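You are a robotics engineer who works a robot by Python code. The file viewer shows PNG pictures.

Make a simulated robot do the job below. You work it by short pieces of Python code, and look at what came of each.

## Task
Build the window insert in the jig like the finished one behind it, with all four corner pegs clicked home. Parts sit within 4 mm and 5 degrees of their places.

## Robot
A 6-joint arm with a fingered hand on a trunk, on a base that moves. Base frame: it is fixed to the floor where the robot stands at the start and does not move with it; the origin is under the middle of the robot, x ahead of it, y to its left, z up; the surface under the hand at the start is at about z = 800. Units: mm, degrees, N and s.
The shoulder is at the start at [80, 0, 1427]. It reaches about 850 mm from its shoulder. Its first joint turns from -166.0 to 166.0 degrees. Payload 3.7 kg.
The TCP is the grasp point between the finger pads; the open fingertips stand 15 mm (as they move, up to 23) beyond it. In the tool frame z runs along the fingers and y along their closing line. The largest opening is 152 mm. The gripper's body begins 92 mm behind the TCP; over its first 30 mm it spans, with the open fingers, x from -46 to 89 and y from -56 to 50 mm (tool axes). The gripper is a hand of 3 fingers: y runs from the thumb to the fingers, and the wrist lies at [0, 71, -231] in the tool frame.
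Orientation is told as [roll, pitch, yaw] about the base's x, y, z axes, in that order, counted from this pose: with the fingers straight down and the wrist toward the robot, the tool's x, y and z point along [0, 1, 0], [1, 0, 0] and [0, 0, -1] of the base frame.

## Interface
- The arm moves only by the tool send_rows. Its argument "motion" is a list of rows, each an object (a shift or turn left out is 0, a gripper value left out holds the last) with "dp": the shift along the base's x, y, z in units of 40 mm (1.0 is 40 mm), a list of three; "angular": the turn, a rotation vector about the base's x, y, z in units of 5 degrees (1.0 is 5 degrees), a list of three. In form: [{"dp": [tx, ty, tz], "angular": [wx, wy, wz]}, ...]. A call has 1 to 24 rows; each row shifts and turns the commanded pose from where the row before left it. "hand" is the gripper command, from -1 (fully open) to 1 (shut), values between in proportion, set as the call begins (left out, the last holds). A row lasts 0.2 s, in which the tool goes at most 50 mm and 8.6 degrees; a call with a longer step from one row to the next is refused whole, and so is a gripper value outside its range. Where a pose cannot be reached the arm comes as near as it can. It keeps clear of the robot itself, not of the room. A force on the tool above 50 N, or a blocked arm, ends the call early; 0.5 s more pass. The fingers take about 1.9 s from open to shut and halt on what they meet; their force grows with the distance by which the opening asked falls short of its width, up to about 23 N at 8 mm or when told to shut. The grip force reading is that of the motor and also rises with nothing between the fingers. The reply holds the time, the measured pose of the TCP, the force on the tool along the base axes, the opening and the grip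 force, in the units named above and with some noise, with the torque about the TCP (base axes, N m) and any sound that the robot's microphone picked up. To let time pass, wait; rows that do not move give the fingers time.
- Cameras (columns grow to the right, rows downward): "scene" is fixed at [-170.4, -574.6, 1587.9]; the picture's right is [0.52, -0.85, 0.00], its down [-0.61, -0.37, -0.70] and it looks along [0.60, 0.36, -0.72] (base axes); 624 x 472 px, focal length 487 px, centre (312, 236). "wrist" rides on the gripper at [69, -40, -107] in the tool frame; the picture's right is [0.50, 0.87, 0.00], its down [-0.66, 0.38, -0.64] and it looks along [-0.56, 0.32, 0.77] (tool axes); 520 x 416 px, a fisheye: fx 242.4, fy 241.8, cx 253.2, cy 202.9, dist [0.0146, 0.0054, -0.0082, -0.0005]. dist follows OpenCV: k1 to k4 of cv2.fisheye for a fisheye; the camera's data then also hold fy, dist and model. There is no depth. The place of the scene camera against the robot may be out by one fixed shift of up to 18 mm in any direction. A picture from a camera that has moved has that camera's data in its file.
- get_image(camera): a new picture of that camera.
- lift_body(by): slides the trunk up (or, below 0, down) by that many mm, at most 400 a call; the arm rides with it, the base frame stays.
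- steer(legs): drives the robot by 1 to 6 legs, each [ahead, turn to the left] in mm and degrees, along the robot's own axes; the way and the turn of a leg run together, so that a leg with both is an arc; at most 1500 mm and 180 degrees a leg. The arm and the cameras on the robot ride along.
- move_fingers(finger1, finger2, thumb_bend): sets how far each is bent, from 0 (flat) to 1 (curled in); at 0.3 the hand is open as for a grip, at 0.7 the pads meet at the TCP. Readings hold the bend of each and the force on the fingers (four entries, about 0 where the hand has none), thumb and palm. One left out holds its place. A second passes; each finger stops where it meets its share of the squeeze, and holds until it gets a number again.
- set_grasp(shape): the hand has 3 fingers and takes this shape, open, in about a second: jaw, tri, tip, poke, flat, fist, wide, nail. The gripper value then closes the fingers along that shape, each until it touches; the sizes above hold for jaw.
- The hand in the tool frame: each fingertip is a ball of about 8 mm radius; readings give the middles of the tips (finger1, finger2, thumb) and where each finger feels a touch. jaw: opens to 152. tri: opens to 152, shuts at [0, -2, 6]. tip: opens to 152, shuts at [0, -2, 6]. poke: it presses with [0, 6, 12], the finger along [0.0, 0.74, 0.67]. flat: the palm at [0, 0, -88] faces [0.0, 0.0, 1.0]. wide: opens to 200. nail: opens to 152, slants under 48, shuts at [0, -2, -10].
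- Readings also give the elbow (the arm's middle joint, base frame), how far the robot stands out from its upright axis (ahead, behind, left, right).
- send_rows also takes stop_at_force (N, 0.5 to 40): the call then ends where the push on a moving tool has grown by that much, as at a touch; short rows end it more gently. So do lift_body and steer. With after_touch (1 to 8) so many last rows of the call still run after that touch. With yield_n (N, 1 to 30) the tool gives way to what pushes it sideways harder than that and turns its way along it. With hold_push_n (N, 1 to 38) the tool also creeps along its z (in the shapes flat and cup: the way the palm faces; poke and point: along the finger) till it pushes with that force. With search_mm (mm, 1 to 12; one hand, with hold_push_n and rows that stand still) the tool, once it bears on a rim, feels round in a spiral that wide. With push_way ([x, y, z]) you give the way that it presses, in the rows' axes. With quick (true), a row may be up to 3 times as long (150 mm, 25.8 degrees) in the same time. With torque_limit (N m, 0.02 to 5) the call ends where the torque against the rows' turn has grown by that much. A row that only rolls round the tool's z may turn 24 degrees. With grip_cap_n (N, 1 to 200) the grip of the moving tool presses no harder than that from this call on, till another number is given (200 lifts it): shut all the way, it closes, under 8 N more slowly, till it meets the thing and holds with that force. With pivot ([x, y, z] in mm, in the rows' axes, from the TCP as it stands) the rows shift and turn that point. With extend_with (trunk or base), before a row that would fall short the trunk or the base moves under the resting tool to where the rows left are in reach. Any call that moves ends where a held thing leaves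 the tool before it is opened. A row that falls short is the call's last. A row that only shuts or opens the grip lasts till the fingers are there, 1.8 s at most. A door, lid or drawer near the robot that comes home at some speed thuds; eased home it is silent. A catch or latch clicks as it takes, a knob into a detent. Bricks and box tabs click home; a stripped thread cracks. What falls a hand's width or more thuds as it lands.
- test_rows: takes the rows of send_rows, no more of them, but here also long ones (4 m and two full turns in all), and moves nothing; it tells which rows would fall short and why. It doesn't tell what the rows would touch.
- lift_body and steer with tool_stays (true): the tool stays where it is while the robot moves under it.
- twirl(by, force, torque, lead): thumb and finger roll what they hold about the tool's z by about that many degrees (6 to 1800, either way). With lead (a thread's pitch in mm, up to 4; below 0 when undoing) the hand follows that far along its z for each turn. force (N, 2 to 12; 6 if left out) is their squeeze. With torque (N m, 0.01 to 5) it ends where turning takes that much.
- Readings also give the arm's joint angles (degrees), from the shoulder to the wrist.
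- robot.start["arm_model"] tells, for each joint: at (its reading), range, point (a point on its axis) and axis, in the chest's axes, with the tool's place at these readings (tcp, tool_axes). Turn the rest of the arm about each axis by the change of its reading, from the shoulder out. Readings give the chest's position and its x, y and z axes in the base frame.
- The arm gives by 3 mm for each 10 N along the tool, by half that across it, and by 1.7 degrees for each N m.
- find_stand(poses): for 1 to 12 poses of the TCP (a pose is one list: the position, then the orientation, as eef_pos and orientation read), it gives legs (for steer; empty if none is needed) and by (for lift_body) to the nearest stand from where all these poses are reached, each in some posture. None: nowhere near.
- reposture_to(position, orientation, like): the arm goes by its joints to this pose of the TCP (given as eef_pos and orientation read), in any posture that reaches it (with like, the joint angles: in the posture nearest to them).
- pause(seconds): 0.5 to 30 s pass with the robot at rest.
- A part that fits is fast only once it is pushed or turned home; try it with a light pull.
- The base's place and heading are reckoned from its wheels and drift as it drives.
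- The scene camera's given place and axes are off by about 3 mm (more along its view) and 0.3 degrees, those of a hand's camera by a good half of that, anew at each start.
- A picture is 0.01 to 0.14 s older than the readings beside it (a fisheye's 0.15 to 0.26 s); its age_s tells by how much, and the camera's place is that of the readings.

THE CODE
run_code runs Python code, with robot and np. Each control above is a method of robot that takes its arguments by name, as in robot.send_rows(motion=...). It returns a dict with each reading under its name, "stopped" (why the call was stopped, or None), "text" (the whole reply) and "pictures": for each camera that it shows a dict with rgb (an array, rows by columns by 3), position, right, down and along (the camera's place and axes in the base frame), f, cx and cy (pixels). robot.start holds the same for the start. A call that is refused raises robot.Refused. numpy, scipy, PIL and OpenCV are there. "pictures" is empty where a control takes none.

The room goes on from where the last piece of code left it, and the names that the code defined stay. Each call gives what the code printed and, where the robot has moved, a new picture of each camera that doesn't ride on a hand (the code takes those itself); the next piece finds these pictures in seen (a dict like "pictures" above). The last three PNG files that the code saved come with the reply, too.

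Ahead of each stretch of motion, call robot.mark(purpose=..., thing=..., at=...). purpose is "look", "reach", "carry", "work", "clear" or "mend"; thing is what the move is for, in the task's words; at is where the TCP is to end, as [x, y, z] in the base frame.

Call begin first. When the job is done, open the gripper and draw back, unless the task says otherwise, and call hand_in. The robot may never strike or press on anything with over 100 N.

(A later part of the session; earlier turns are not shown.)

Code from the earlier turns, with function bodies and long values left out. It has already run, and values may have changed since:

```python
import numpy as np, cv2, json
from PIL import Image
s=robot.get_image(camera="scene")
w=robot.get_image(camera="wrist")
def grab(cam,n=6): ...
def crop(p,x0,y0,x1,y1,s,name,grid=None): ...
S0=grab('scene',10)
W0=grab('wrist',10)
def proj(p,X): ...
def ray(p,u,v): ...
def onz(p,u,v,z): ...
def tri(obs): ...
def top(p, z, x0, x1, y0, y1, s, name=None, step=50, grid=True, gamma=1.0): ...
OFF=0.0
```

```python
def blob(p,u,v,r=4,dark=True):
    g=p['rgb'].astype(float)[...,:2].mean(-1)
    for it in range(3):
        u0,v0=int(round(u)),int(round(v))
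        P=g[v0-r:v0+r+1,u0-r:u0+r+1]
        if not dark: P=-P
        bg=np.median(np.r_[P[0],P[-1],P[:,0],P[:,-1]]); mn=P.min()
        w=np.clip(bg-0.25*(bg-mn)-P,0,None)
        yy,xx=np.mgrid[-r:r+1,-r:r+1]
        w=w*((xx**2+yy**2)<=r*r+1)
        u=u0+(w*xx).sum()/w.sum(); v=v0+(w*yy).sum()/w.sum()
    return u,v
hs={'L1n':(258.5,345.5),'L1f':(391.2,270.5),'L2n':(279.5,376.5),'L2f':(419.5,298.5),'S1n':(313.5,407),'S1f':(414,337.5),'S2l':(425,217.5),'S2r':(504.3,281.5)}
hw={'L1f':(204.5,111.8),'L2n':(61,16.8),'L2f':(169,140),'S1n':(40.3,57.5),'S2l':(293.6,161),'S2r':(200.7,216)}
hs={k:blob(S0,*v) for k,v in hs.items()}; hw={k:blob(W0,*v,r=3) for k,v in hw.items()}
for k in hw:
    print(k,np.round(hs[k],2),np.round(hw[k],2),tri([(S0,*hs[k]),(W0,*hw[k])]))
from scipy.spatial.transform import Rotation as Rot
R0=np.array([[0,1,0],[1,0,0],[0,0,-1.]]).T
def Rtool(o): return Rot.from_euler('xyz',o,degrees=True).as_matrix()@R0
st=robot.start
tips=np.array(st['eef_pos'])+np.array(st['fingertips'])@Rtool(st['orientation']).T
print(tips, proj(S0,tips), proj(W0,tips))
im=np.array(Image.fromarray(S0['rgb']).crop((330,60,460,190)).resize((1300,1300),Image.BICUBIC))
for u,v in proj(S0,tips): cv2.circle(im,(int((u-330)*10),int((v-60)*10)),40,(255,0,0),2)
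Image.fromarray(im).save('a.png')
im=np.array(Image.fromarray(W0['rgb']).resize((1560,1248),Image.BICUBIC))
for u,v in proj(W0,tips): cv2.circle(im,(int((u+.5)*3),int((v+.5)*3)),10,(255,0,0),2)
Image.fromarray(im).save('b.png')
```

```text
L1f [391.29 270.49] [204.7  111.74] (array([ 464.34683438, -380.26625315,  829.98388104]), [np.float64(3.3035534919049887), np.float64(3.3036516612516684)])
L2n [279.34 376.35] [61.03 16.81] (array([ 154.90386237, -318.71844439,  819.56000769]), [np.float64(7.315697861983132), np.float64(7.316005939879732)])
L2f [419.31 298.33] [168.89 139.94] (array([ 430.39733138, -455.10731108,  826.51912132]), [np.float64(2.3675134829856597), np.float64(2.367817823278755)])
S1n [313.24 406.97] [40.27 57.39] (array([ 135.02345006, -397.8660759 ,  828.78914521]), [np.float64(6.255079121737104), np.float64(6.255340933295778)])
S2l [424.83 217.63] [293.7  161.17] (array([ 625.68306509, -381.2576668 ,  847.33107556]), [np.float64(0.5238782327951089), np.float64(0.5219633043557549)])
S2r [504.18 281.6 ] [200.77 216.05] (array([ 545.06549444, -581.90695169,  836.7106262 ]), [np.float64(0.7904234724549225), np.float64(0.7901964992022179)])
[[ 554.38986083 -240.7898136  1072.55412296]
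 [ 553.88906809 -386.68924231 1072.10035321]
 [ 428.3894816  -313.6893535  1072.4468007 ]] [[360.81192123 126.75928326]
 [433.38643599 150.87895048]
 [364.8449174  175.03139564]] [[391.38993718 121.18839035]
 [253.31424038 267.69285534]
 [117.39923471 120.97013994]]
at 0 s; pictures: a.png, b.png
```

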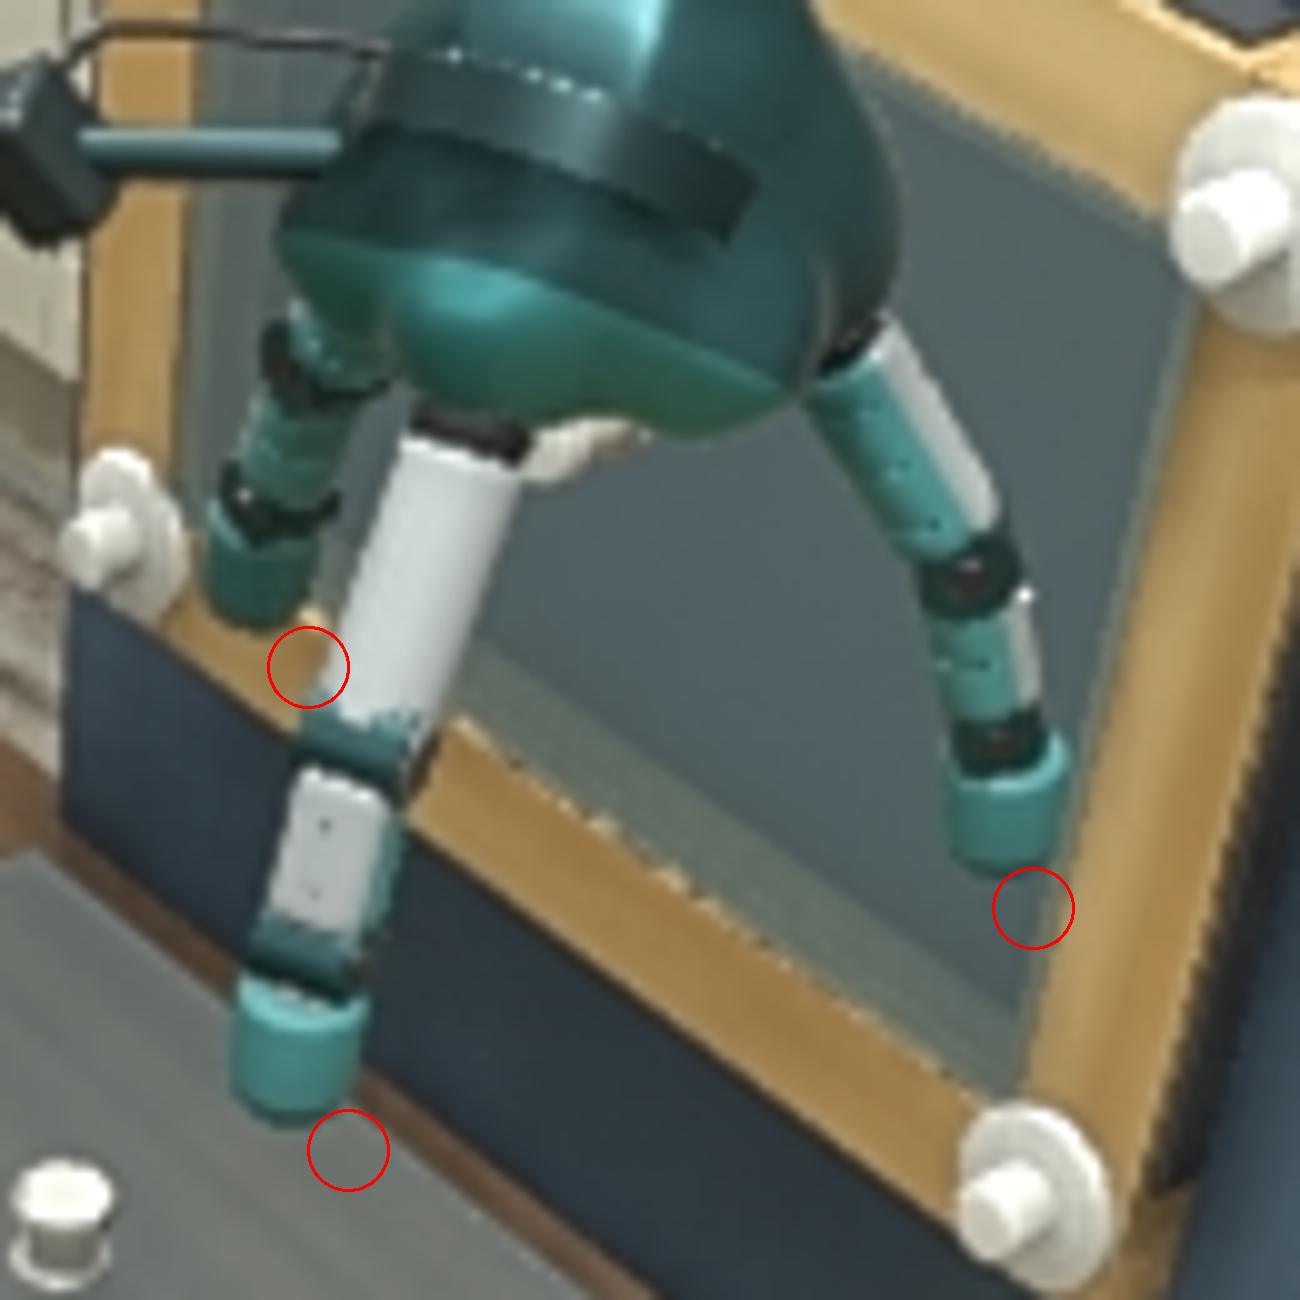

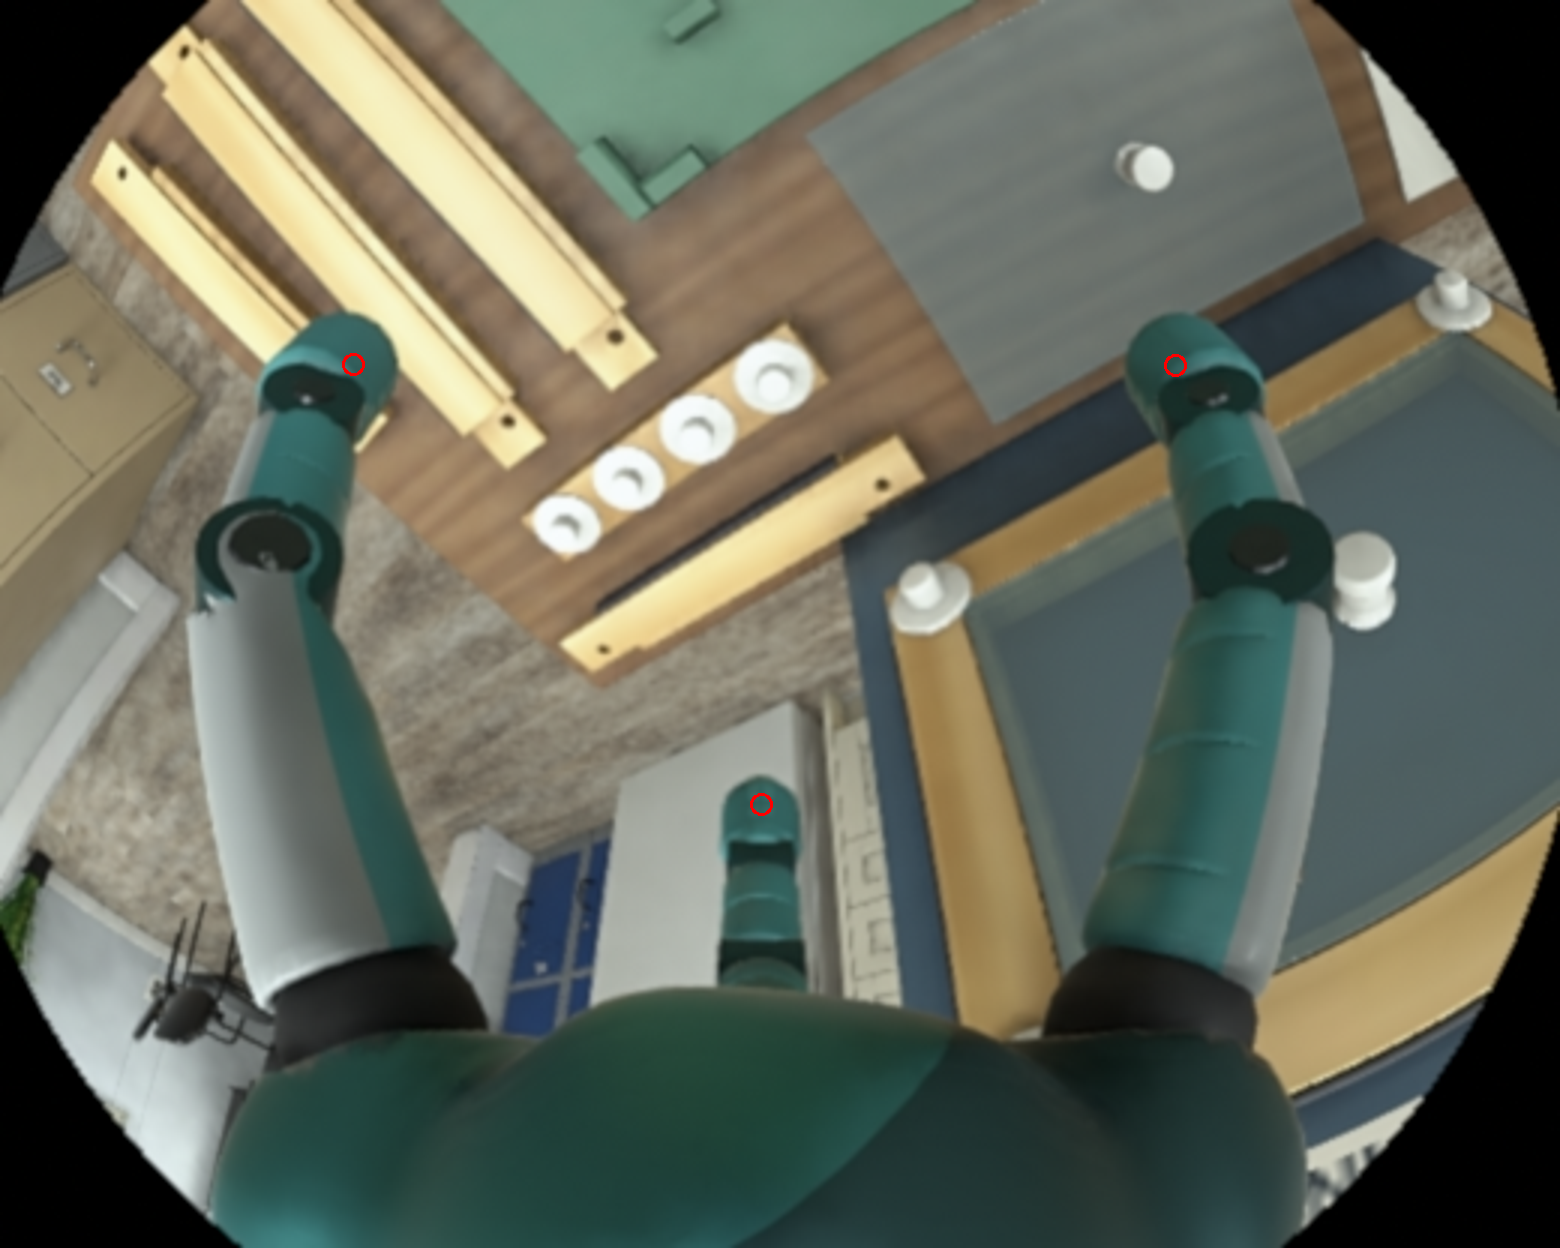

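```python
from scipy.optimize import least_squares
def c(u,v,x0,y0,s): return (x0+u/s-.5,y0+v/s-.5)
FS=dict(hs); FW=dict(hw)
FS.update({'Pnr':c(1020,710,0,0,3),'Pfr':c(1215,608,0,0,3),'Pfl':c(1002,436,0,0,3),
 'L1a':c(1167,158,230,240,7),'L1b':c(1243,234,230,240,7),'L2a':c(1368,348,230,240,7),'L2b':c(1447,431,230,240,7),
 'S2a':c(367,240,370,190,9),'S2b':c(466,186,370,190,9),'S2c':c(1328,878,370,190,9),'S2d':c(1222,952,370,190,9),
 'S1a':c(477,1192,230,240,7),'S1b':c(566,1308,230,240,7),
 'G1':c(256,423,370,190,9),'G2':c(406,555,370,190,9),'G3':c(569,695,370,190,9),'G4':c(740,843,370,190,9)})
FW.update({'Pnr':c(806,134,0,0,3),'Pfr':c(995,424,0,0,3),'Pfl':c(1364,220,0,0,3),
 'L1a':c(1047,594,10,0,5),'L1b':c(971,653,10,0,5),'L2a':c(860,733,10,0,5),'L2b':c(797,783,10,0,5),
 'S2a':c(1447,725,10,0,5),'S2b':c(1493,797,10,0,5),'S2c':c(940,1120,10,0,5),'S2d':c(883,1075,10,0,5),
 'S1a':c(139,233,10,0,5),'S1b':c(102,298,10,0,5),
 'G1':c(1239,627,10,0,5),'G2':c(1113,715,10,0,5),'G3':c(998,797,10,0,5),'G4':c(895,874,10,0,5)})
def adj(p,t,r):
    q=dict(p); M=Rot.from_rotvec(np.radians(r)).as_matrix()
    q['position']=p['position']+t
    for k in('right','down','along'): q[k]=M@p[k]
    return q
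keys=list(FW); grp={k:k[0] for k in keys}; G=['L','S','P','G']
tipuv=np.array([[355.3,118.0],[429.5,142.5],[358.7,167.0]])
def res(x):
    S=adj(S0,x[0:3],x[3:6]); W=adj(W0,x[6:9],x[9:12]); z=dict(zip(G,x[12:16])); P=x[16:].reshape(-1,2)
    r=[x[0:3]/10,x[3:6]/.25,x[6:9]/1.3,x[9:12]/.2]
    for k,xy in zip(keys,P):
        X=np.r_[xy,z[grp[k]]]; sg=.2 if k in hw else .5
        r+= [(proj(S,X)-FS[k])/sg,(proj(W,X)-FW[k])/sg]
    r.append(((proj(S,tips)-tipuv)/1.0).ravel())
    return np.concatenate(r)
x0=np.r_[np.zeros(12),812,824,803,825,np.array([onz(W0,*FW[k],815)[:2] for k in keys]).ravel()]
o=least_squares(res,x0); x=o.x
print(np.round(x[:16],2),o.cost,len(o.fun)-len(x))
print(np.round(np.sqrt(np.diag(np.linalg.inv(o.jac.T@o.jac)))[:16],2))
print(np.round(o.fun,1))
SC=(x[0:3].copy(),x[3:6].copy())
S=adj(S0,*SC); W=adj(W0,x[6:9],x[9:12])
PP={k:np.r_[xy,x[12+G.index(grp[k])]] for k,xy in zip(keys,x[16:].reshape(-1,2))}
for k in hs:
    if k not in PP: PP[k]=onz(S,*hs[k],x[12+G.index(k[0])])
for k in PP: print(k,np.round(PP[k],1))
```

```text
[ 5.3300e+00 -7.4400e+00 -1.5570e+01 -2.1000e-01  7.0000e-02 -5.0000e-02
 -0.0000e+00  2.6000e-01  2.2000e-01 -3.0000e-02  1.5000e-01 -1.0000e-02
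  8.1451e+02  8.2439e+02  8.1094e+02  8.2693e+02] 12.478515437730286 48
[5.24 3.35 4.31 0.15 0.14 0.16 1.2  1.09 1.08 0.14 0.12 0.15 3.11 3.08
 3.56 3.09]
[ 0.5 -0.7 -1.6 -0.8  0.3 -0.2 -0.   0.2  0.2 -0.2  0.7 -0.   0.2  0.1
  0.1 -0.2  0.3  0.1 -0.1 -0.4 -0.3 -0.3 -0.3  0.3  0.1  0.4  0.5 -0.3
  0.4  0.5  0.3 -0.4 -0.1  0.5  0.4  0.1 -0.8 -0.2 -0.1  0.6  0.5  0.3
  0.2 -0.4 -0.2 -0.4 -0.3  0.1  0.1  0.5  0.3 -0.1  0.5 -0.5 -0.3 -0.5
 -0.5  0.6  0.4  0.4  0.1  0.   0.  -0.2 -0.2 -0.8 -0.4  0.2 -0.1 -0.1
 -0.1  0.1  0.1 -0.9 -0.8  0.1  0.7 -1.2 -0.9 -0.8  0.3 -0.5 -1.1 -0.2
 -1.2 -0.3  0.2  1.6 -0.2  0.6  0.3  0.2  0.   0.2  0.1 -0.  -0.4 -0.1
 -0.1  0.4 -0.3 -0.1 -0.1  0.4  0.3  0.4 -0.7  0.   0.4 -0.5]
L1f [ 465.  -389.2  814.5]
L2n [ 152.3 -326.3  814.5]
L2f [ 429.3 -464.8  814.5]
S1n [ 132.1 -405.6  824.4]
S2l [ 635.7 -390.7  824.4]
S2r [ 546.4 -593.1  824.4]
Pnr [ 498.  -249.6  810.9]
Pfr [ 674.4 -327.   810.9]
Pfl [787.1 -71.3 810.9]
L1a [ 490.5 -388.6  814.5]
L1b [ 476.7 -419.3  814.5]
L2a [ 454.7 -465.7  814.5]
L2b [ 440.2 -495.4  814.5]
S2a [ 624.3 -360.2  824.4]
S2b [ 654.6 -374.   824.4]
S2c [ 547.4 -618.1  824.4]
S2d [ 516.1 -604.6  824.4]
S1a [ 115.7 -386.8  824.4]
S1b [ 102.8 -417.   824.4]
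G1 [ 547.5 -364.6  826.9]
G2 [ 527.4 -411.5  826.9]
G3 [ 507.1 -458.8  826.9]
G4 [ 486.8 -506.3  826.9]
L1n [ 182.6 -260.4  814.5]
S1f [ 335.7 -491.8  824.4]
at 0 s; pictures: none, as the robot has not moved
```

```python
def topf(p,z,org,ang,a0,a1,b0,b1,s,name=None,step=20,grid=True,gamma=1.0,pts=None):
    # frame: a axis at angle ang (picture up), b axis = left
    ca,sa=np.cos(np.radians(ang)),np.sin(np.radians(ang))
    H=int((a1-a0)*s); Wd=int((b1-b0)*s)
    A,B=np.meshgrid(a1-(np.arange(H)+.5)/s,b1-(np.arange(Wd)+.5)/s,indexing='ij')
    X=np.stack([org[0]+A*ca-B*sa,org[1]+A*sa+B*ca,np.full((H,Wd),z)],-1)
    uv=proj(p,X).astype(np.float32)
    im=cv2.remap(p['rgb'],uv[...,0],uv[...,1],cv2.INTER_CUBIC)
    if gamma!=1: im=(255*(im/255.)**gamma).astype(np.uint8)
    if grid:
        ov=im.copy()
        for x in np.arange(np.ceil(a0/step)*step,a1,step):
            r=int(round((a1-x)*s-.5)); cv2.line(ov,(0,r),(Wd,r),(0,255,255),1)
            for q in(im,ov): cv2.putText(q,str(int(x)),(2,r-2),0,.45,(255,0,0),1)
        for y in np.arange(np.ceil(b0/step)*step,b1,step):
            cc=int(round((b1-y)*s-.5)); cv2.line(ov,(cc,0),(cc,H),(0,255,255),1)
            for q in(im,ov): cv2.putText(q,str(int(y)),(cc+2,12),0,.45,(255,0,0),1)
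        im=cv2.addWeighted(im,.7,ov,.3,0)
    if name: Image.fromarray(im).save(name)
    return im
d1=blob(S0,233.5,218.5,3,False); d2=blob(S0,266,256.5,3,False)
D1=onz(S,*d1,812); D2=onz(S,*d2,812); print(D1,D2,(D1+D2)/2,np.degrees(np.arctan2(*(D1-D2)[[1,0]]))-90)
JO=((D1+D2)/2)[:2]; JA=-23.8
topf(S,810,JO,JA,-190,190,-230,230,3.5,'a.png')
crop(S0,140,155,290,240,10,'b.png')
crop(S0,205,230,370,345,10,'c.png')
```

```text
[420.5040609  -20.36642846 812.        ] [ 364.55983689 -148.5484386   812.        ] [392.5319489  -84.45743353 812.        ] -23.578557091494744
at 0 s; pictures: a.png, b.png, c.png
```

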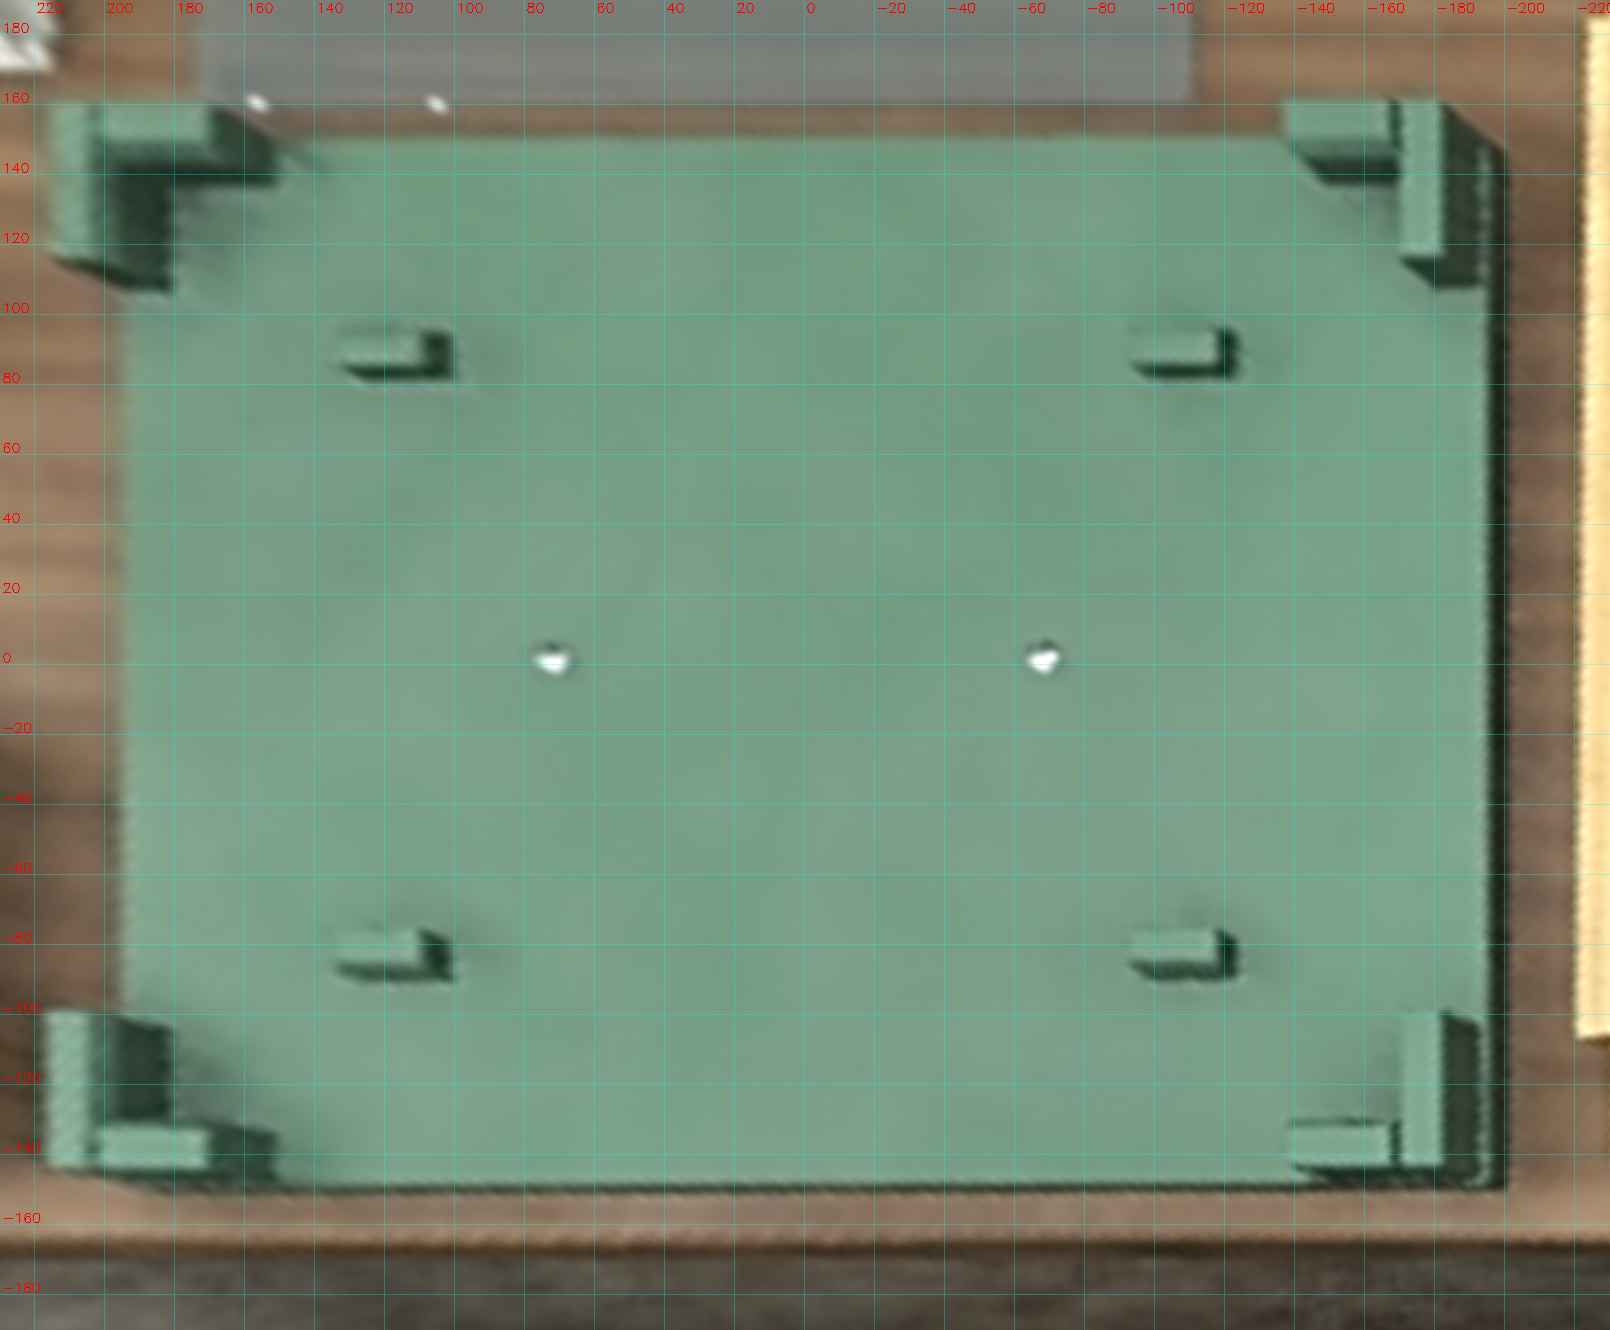

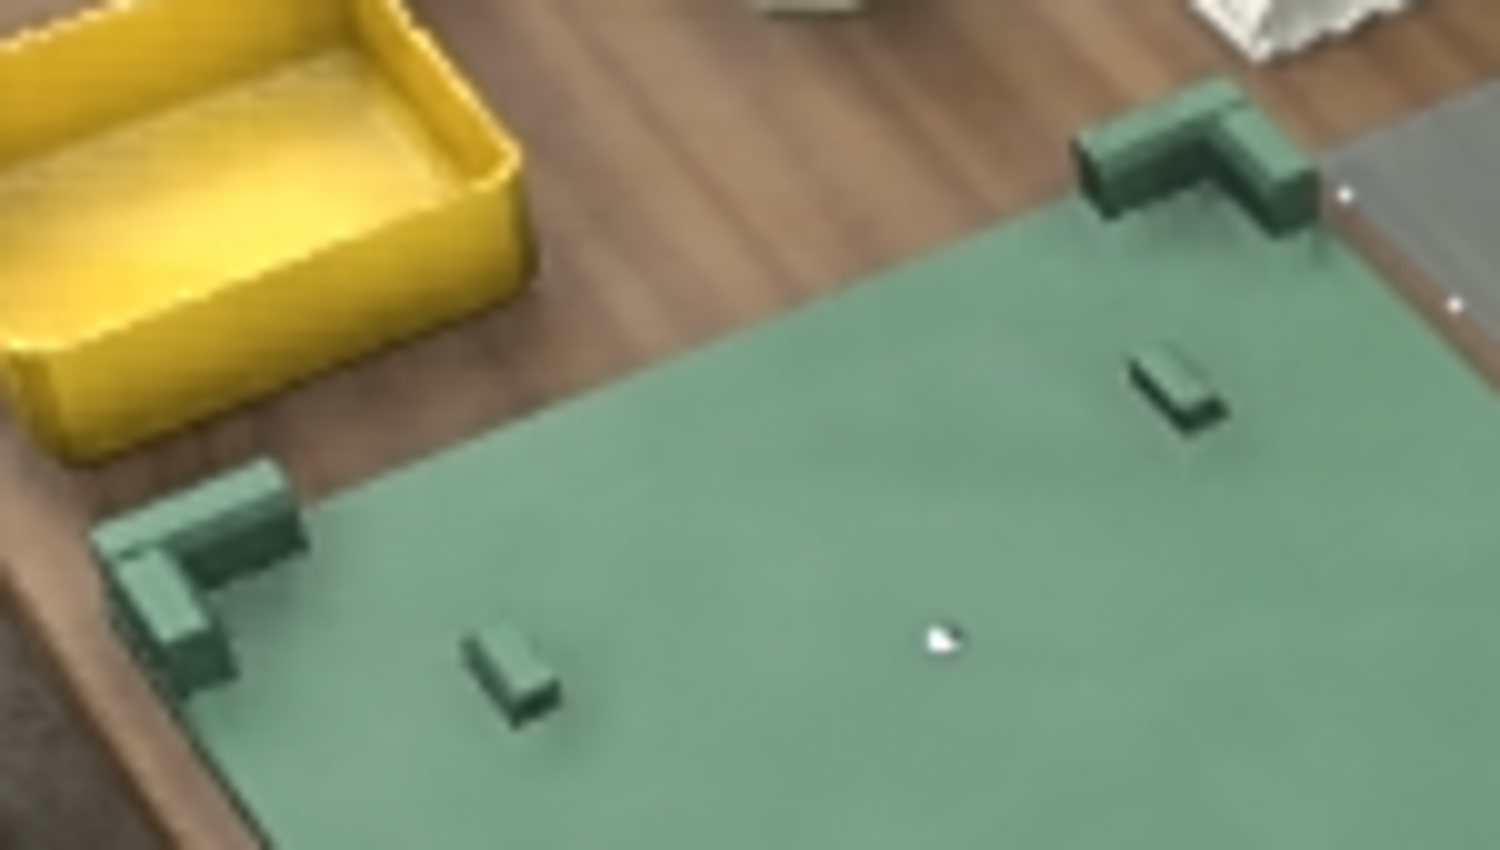

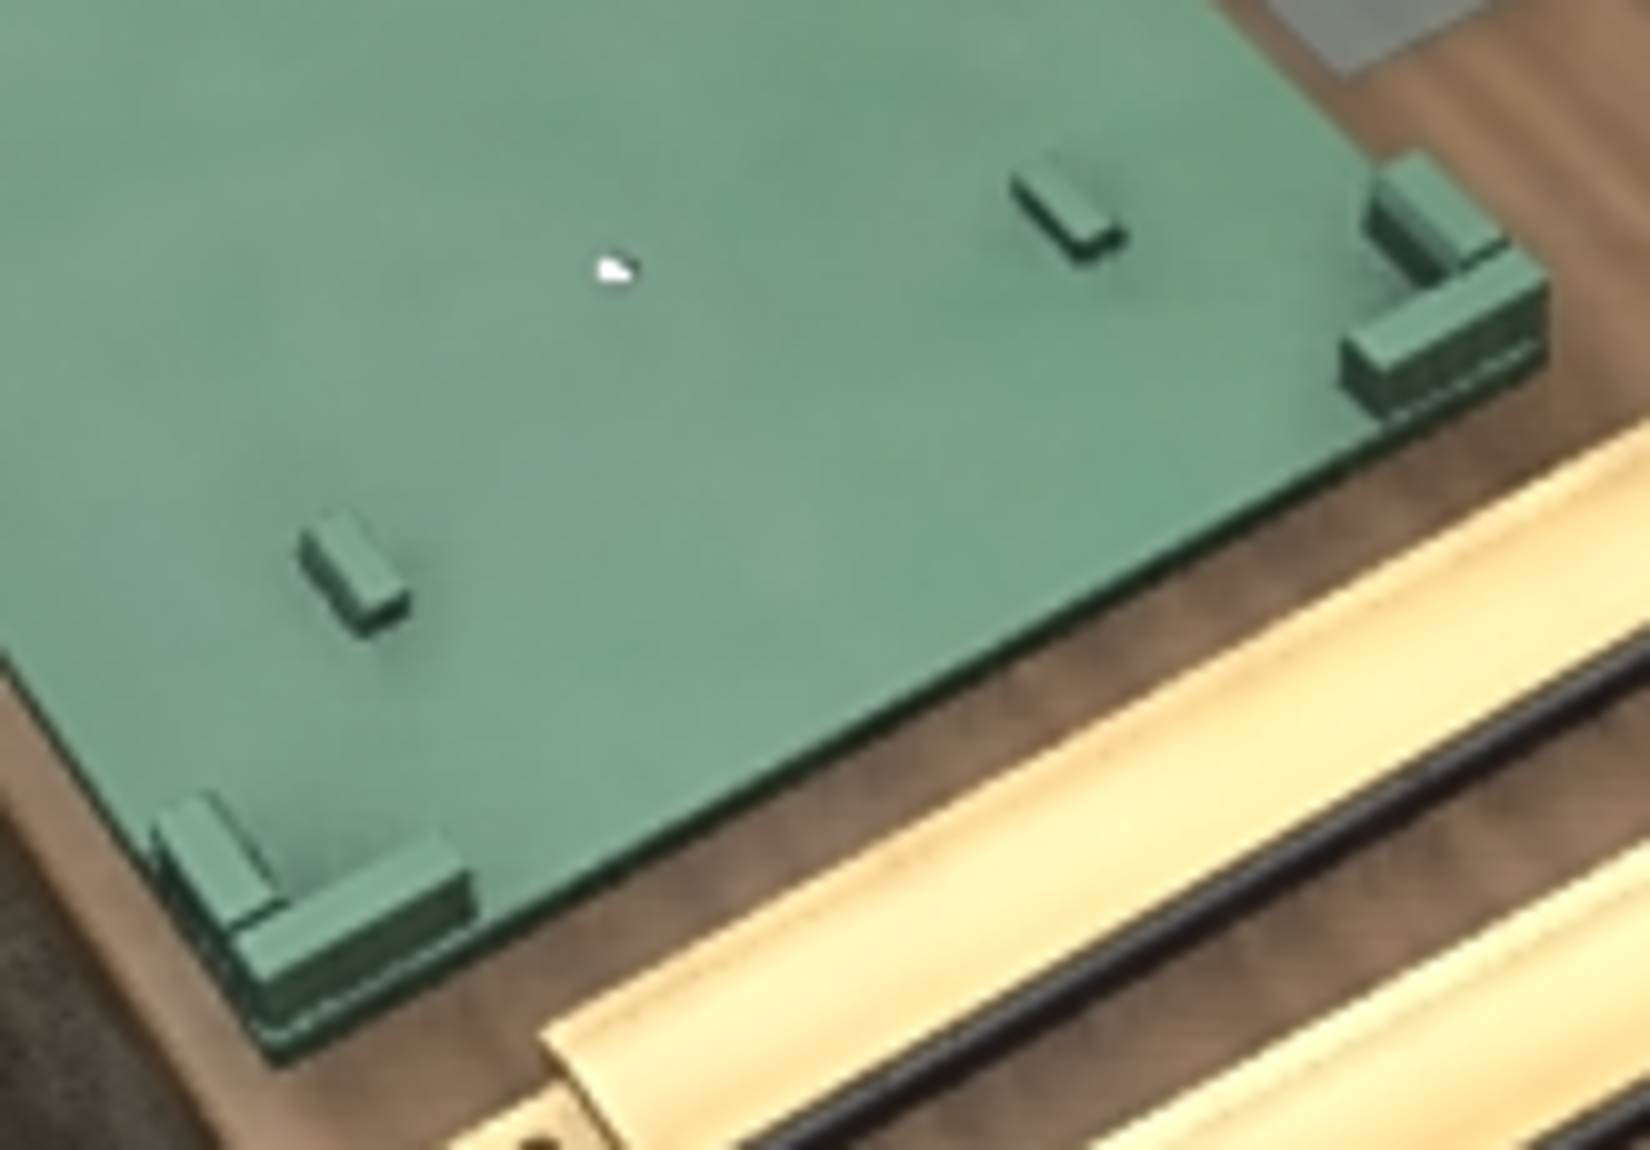

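```python
AM=robot.start['arm_model']; IDX=[0,1,3,4,5,6]
AT=np.array(AM['at']); RG=np.array(AM['range']); PT=np.array(AM['point']); AX=np.array(AM['axis'])
T0=np.array(AM['tcp']); TR=np.array(AM['tool_axes']).T
def rv(a,t):
    a=a/np.linalg.norm(a);K=np.array([[0,-a[2],a[1]],[a[2],0,-a[0]],[-a[1],a[0],0]]);return np.eye(3)+np.sin(t)*K+(1-np.cos(t))*K@K
def fk(q):
    R=np.eye(3);t=np.zeros(3);ps=[];axs=[]
    for qi,i in zip(q,IDX):
        ps.append(R@PT[i]+t);axs.append(R@AX[i])
        M=rv(AX[i],np.radians(qi-AT[i])); t=t+R@(PT[i]-M@PT[i]); R=R@M
    return R@T0+t,R@TR,np.array(ps),np.array(axs)
LO=RG[IDX,0];HI=RG[IDX,1]
def ik(p,R,q0,it=60,clip=True):
    q=np.array(q0,float)
    for k in range(it):
        x,Rx,ps,axs=fk(q)
        e=np.r_[p-x,200*Rot.from_matrix(R@Rx.T).as_rotvec()]
        if np.linalg.norm(e)<.05: break
        J=np.r_[np.cross(axs,x-ps).T,200*axs.T]
        dq=np.degrees(J.T@np.linalg.solve(J@J.T+25*np.eye(6),e)); m=np.abs(dq).max()
        q=q+dq*min(1,25/m)
        if clip: q=np.clip(q,LO,HI)
    return q,np.linalg.norm(e)
def Rz(a): return rv(np.array([0,0,1.]),np.radians(a))
def sols(p,yaw,base=(0,0,0),h=1427,n=None):
    B=Rz(base[2]); pc=B.T@(np.array(p)-[base[0],base[1],h]); R=B.T@Rz(yaw)@R0
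    out=[]
    az=-np.degrees(np.arctan2(pc[1],pc[0]-80))
    for q5,q6,q7 in [(0,-60,0),(0,-60,120),(0,-60,-120),(120,30,0),(-120,30,0),(90,30,120),(-90,30,-120),(90,30,-120),(-90,30,120),(0,30,150),(0,30,-150),(90,-60,0),(-90,-60,0)]:
        q,e=ik(pc,R,[az,60,60,q5,q6,q7])
        if e<.5 and not any(np.abs(q-o).max()<3 for o in out): out.append(q)
    return out
ea=np.array([np.cos(np.radians(JA)),np.sin(np.radians(JA))]); eb=np.array([-ea[1],ea[0]])
def J2B(a,b,z): return np.r_[JO+a*ea+b*eb,z]
def B2J(p): d=np.array(p)[...,:2]-JO; return np.stack([d@ea,d@eb],-1)
print(fk(AT[IDX])[0], fk([0,0,2,0,0,0])[2].round())
for h in (1427,1300,1200):
  print('h',h)
  for nm,p,ys in [('L1',(324,-325,830),(90,270)),('L2',(291,-396,830),(90,270)),('S1',(234,-449,830),(90,270)),('near',J2B(-115,0,835),(0,180)),('far',J2B(115,0,835),(0,180)),('right',J2B(0,-160,835),(90,270)),('left',J2B(0,160,835),(90,270)),('pane',(640,-158,840),(90,180,270)),('G1',(547,-365,850),(90,180,270)),('G4',(487,-506,850),(90,180,270)),('S2',(591,-492,830),(180,))]:
    for y in ys: print(nm,y,[list(np.round(q).astype(int).tolist()) for q in sols(p,y+JA,h=h)])
```

```text
[ 511.8 -313.1 -348.8] [[  80.    0.   98.]
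 [  80.    0.    0.]
 [ 115.    0. -341.]
 [  83.    0. -426.]
 [  89.    0. -604.]
 [  91.    0. -674.]]
h 1427
L1 90 [[44, 14, 74, -39, -76, -104]]
L1 270 [[61, 29, 50, 32, -104, 53]]
L2 90 [[54, 20, 64, -37, -67, -111]]
L2 270 []
S1 90 [[65, 24, 59, -35, -59, -119]]
S1 270 []
near 0 []
near 180 [[4, -26, 115, -16, -52, -154], [4, -26, 115, 164, 52, 26]]
far 0 []
far 180 [[16, 12, 78, -6, -50, -170]]
right 90 [[31, 4, 88, -40, -87, -97]]
right 270 [[53, 12, 78, 36, -108, 66]]
left 90 [[-17, 24, 60, -31, -110, -53]]
left 270 [[1, 9, 83, 37, -76, 109]]
pane 90 []
pane 180 []
pane 270 []
G1 90 []
G1 180 []
G1 270 []
G4 90 []
G4 180 []
G4 270 []
S2 180 []
h 1300
L1 90 [[44, 16, 100, -38, -97, -121]]
L1 270 []
L2 90 [[54, 21, 92, -34, -90, -127]]
L2 270 []
S1 90 [[65, 24, 87, -29, -83, -134]]
S1 270 []
near 0 []
near 180 [[4, -24, 142, -13, -80, -162]]
far 0 []
far 180 []
right 90 [[31, 7, 113, -42, -108, -115]]
right 270 []
left 90 []
left 270 [[1, 11, 107, 37, -98, 125]]
pane 90 []
pane 180 [[15, 40, 59, -7, -60, -170]]
pane 270 []
G1 90 []
G1 180 [[40, 44, 55, 12, -60, 162]]
G1 270 []
G4 90 []
G4 180 []
G4 270 []
S2 180 []
h 1200
L1 90 [[44, 23, 112, -41, -113, -134]]
L1 270 []
L2 90 [[54, 28, 104, -35, -105, -138]]
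L2 270 []
S1 90 [[65, 30, 99, -30, -99, -144]]
S1 270 []
near 0 []
near 180 []
far 0 []
far 180 []
right 90 []
right 270 []
left 90 []
left 270 [[1, 20, 119, 40, -114, 139]]
pane 90 []
pane 180 [[15, 44, 73, -6, -78, -172]]
pane 270 [[23, 60, 40, 40, -97, 97]]
G1 90 [[31, 61, 40, -40, -94, -103]]
G1 180 [[40, 47, 69, 11, -78, 165]]
G1 270 []
G4 90 []
G4 180 [[54, 65, 32, 22, -62, 145]]
G4 270 []
S2 180 []
at 0 s; pictures: none, as the robot has not moved
```

```python
top(S,60,-400,900,-900,700,0.9,'a.png',step=100)
topf(S,815,JO,JA,-190,420,-470,230,2.2,'b.png')
for nm,u,v in [('legNR',1305/3,1365/3),('legFL',330/3,630/3)]: print(nm,onz(S,u,v,0))
print('table corners',onz(S,918/3,1385/3,804),onz(S,1607/3,888/3,804),B2J(onz(S,918/3,1385/3,804)),B2J(onz(S,1607/3,888/3,804)))
for nm,a,b in [('pegBR',c(662,1090,320,0,6),c(917,580,0,0,3)),('pegBL',c(115,688,320,0,6),c(1452,281,0,0,3))]:
    X,e=tri([(S,*a),(W,*b)]); print(nm,X,B2J(X),e)
X,e=tri([(S,*c(98,1075,320,0,6)),(W,*c(1152,168,0,0,3))]); print('knob top',X,B2J(X),e)
print('board BR',B2J(onz(S,*c(725,355,370,190,9),804)),B2J(onz(W,*c(843,538,0,0,3),804)),'BL',B2J(onz(W,*c(1378,237,0,0,3),804)))
for k in PP: print(k,B2J(PP[k]).round(1))
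```

```text
legNR [ 524.66388923 -617.94214407    0.        ]
legFL [ 787.40969631 1114.71826481    0.        ]
table corners [  60.71273184 -436.05869456  804.        ] [ 562.20308196 -656.55491586  804.        ] [-161.71416554 -455.60505729] [ 386.1094916  -454.97613474]
pegBR [ 633.55591411 -383.0522667   926.16262996] [ 341.0237476  -175.93814191] [np.float64(1.1639656319712262), np.float64(1.1630353560139939)]
pegBL [ 751.18296385 -101.66949006  932.16244995] [335.09705797 128.9835926 ] [np.float64(0.2766548307598123), np.float64(0.2789285554815879)]
knob top [ 642.44313602 -159.87740448  832.64710664] [259.09403129  31.84425251] [np.float64(0.6315251899734564), np.float64(0.6326358663601714)]
board BR [ 384.44950384 -226.919482  ] [ 376.90638107 -226.98306628] BL [375.37399649 185.75240974]
L1f [ 189.3 -249.6]
L2n [-122.2 -318.2]
L2f [ 187.2 -333.2]
S1n [-108.7 -399. ]
S2l [ 346.  -182.1]
S2r [ 346.  -403.3]
Pnr [ 163.2 -108.5]
Pfr [ 355.8 -108.2]
Pfl [355.7 171.3]
L1a [ 212.4 -238.7]
L1b [ 212.1 -272.4]
L2a [ 210.8 -323.7]
L2b [ 209.4 -356.7]
S2a [ 323.3 -158.7]
S2b [ 356.6 -159.2]
S2c [ 357.  -425.7]
S2d [ 322.9 -426. ]
S1a [-131.2 -388.3]
S1b [-130.9 -421.2]
G1 [ 254.8 -193.8]
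G2 [ 255.4 -244.8]
G3 [ 255.9 -296.3]
G4 [ 256.5 -348. ]
L1n [-121.1 -245.7]
S1f [ 112.4 -395.6]
at 0 s; pictures: a.png, b.png
```

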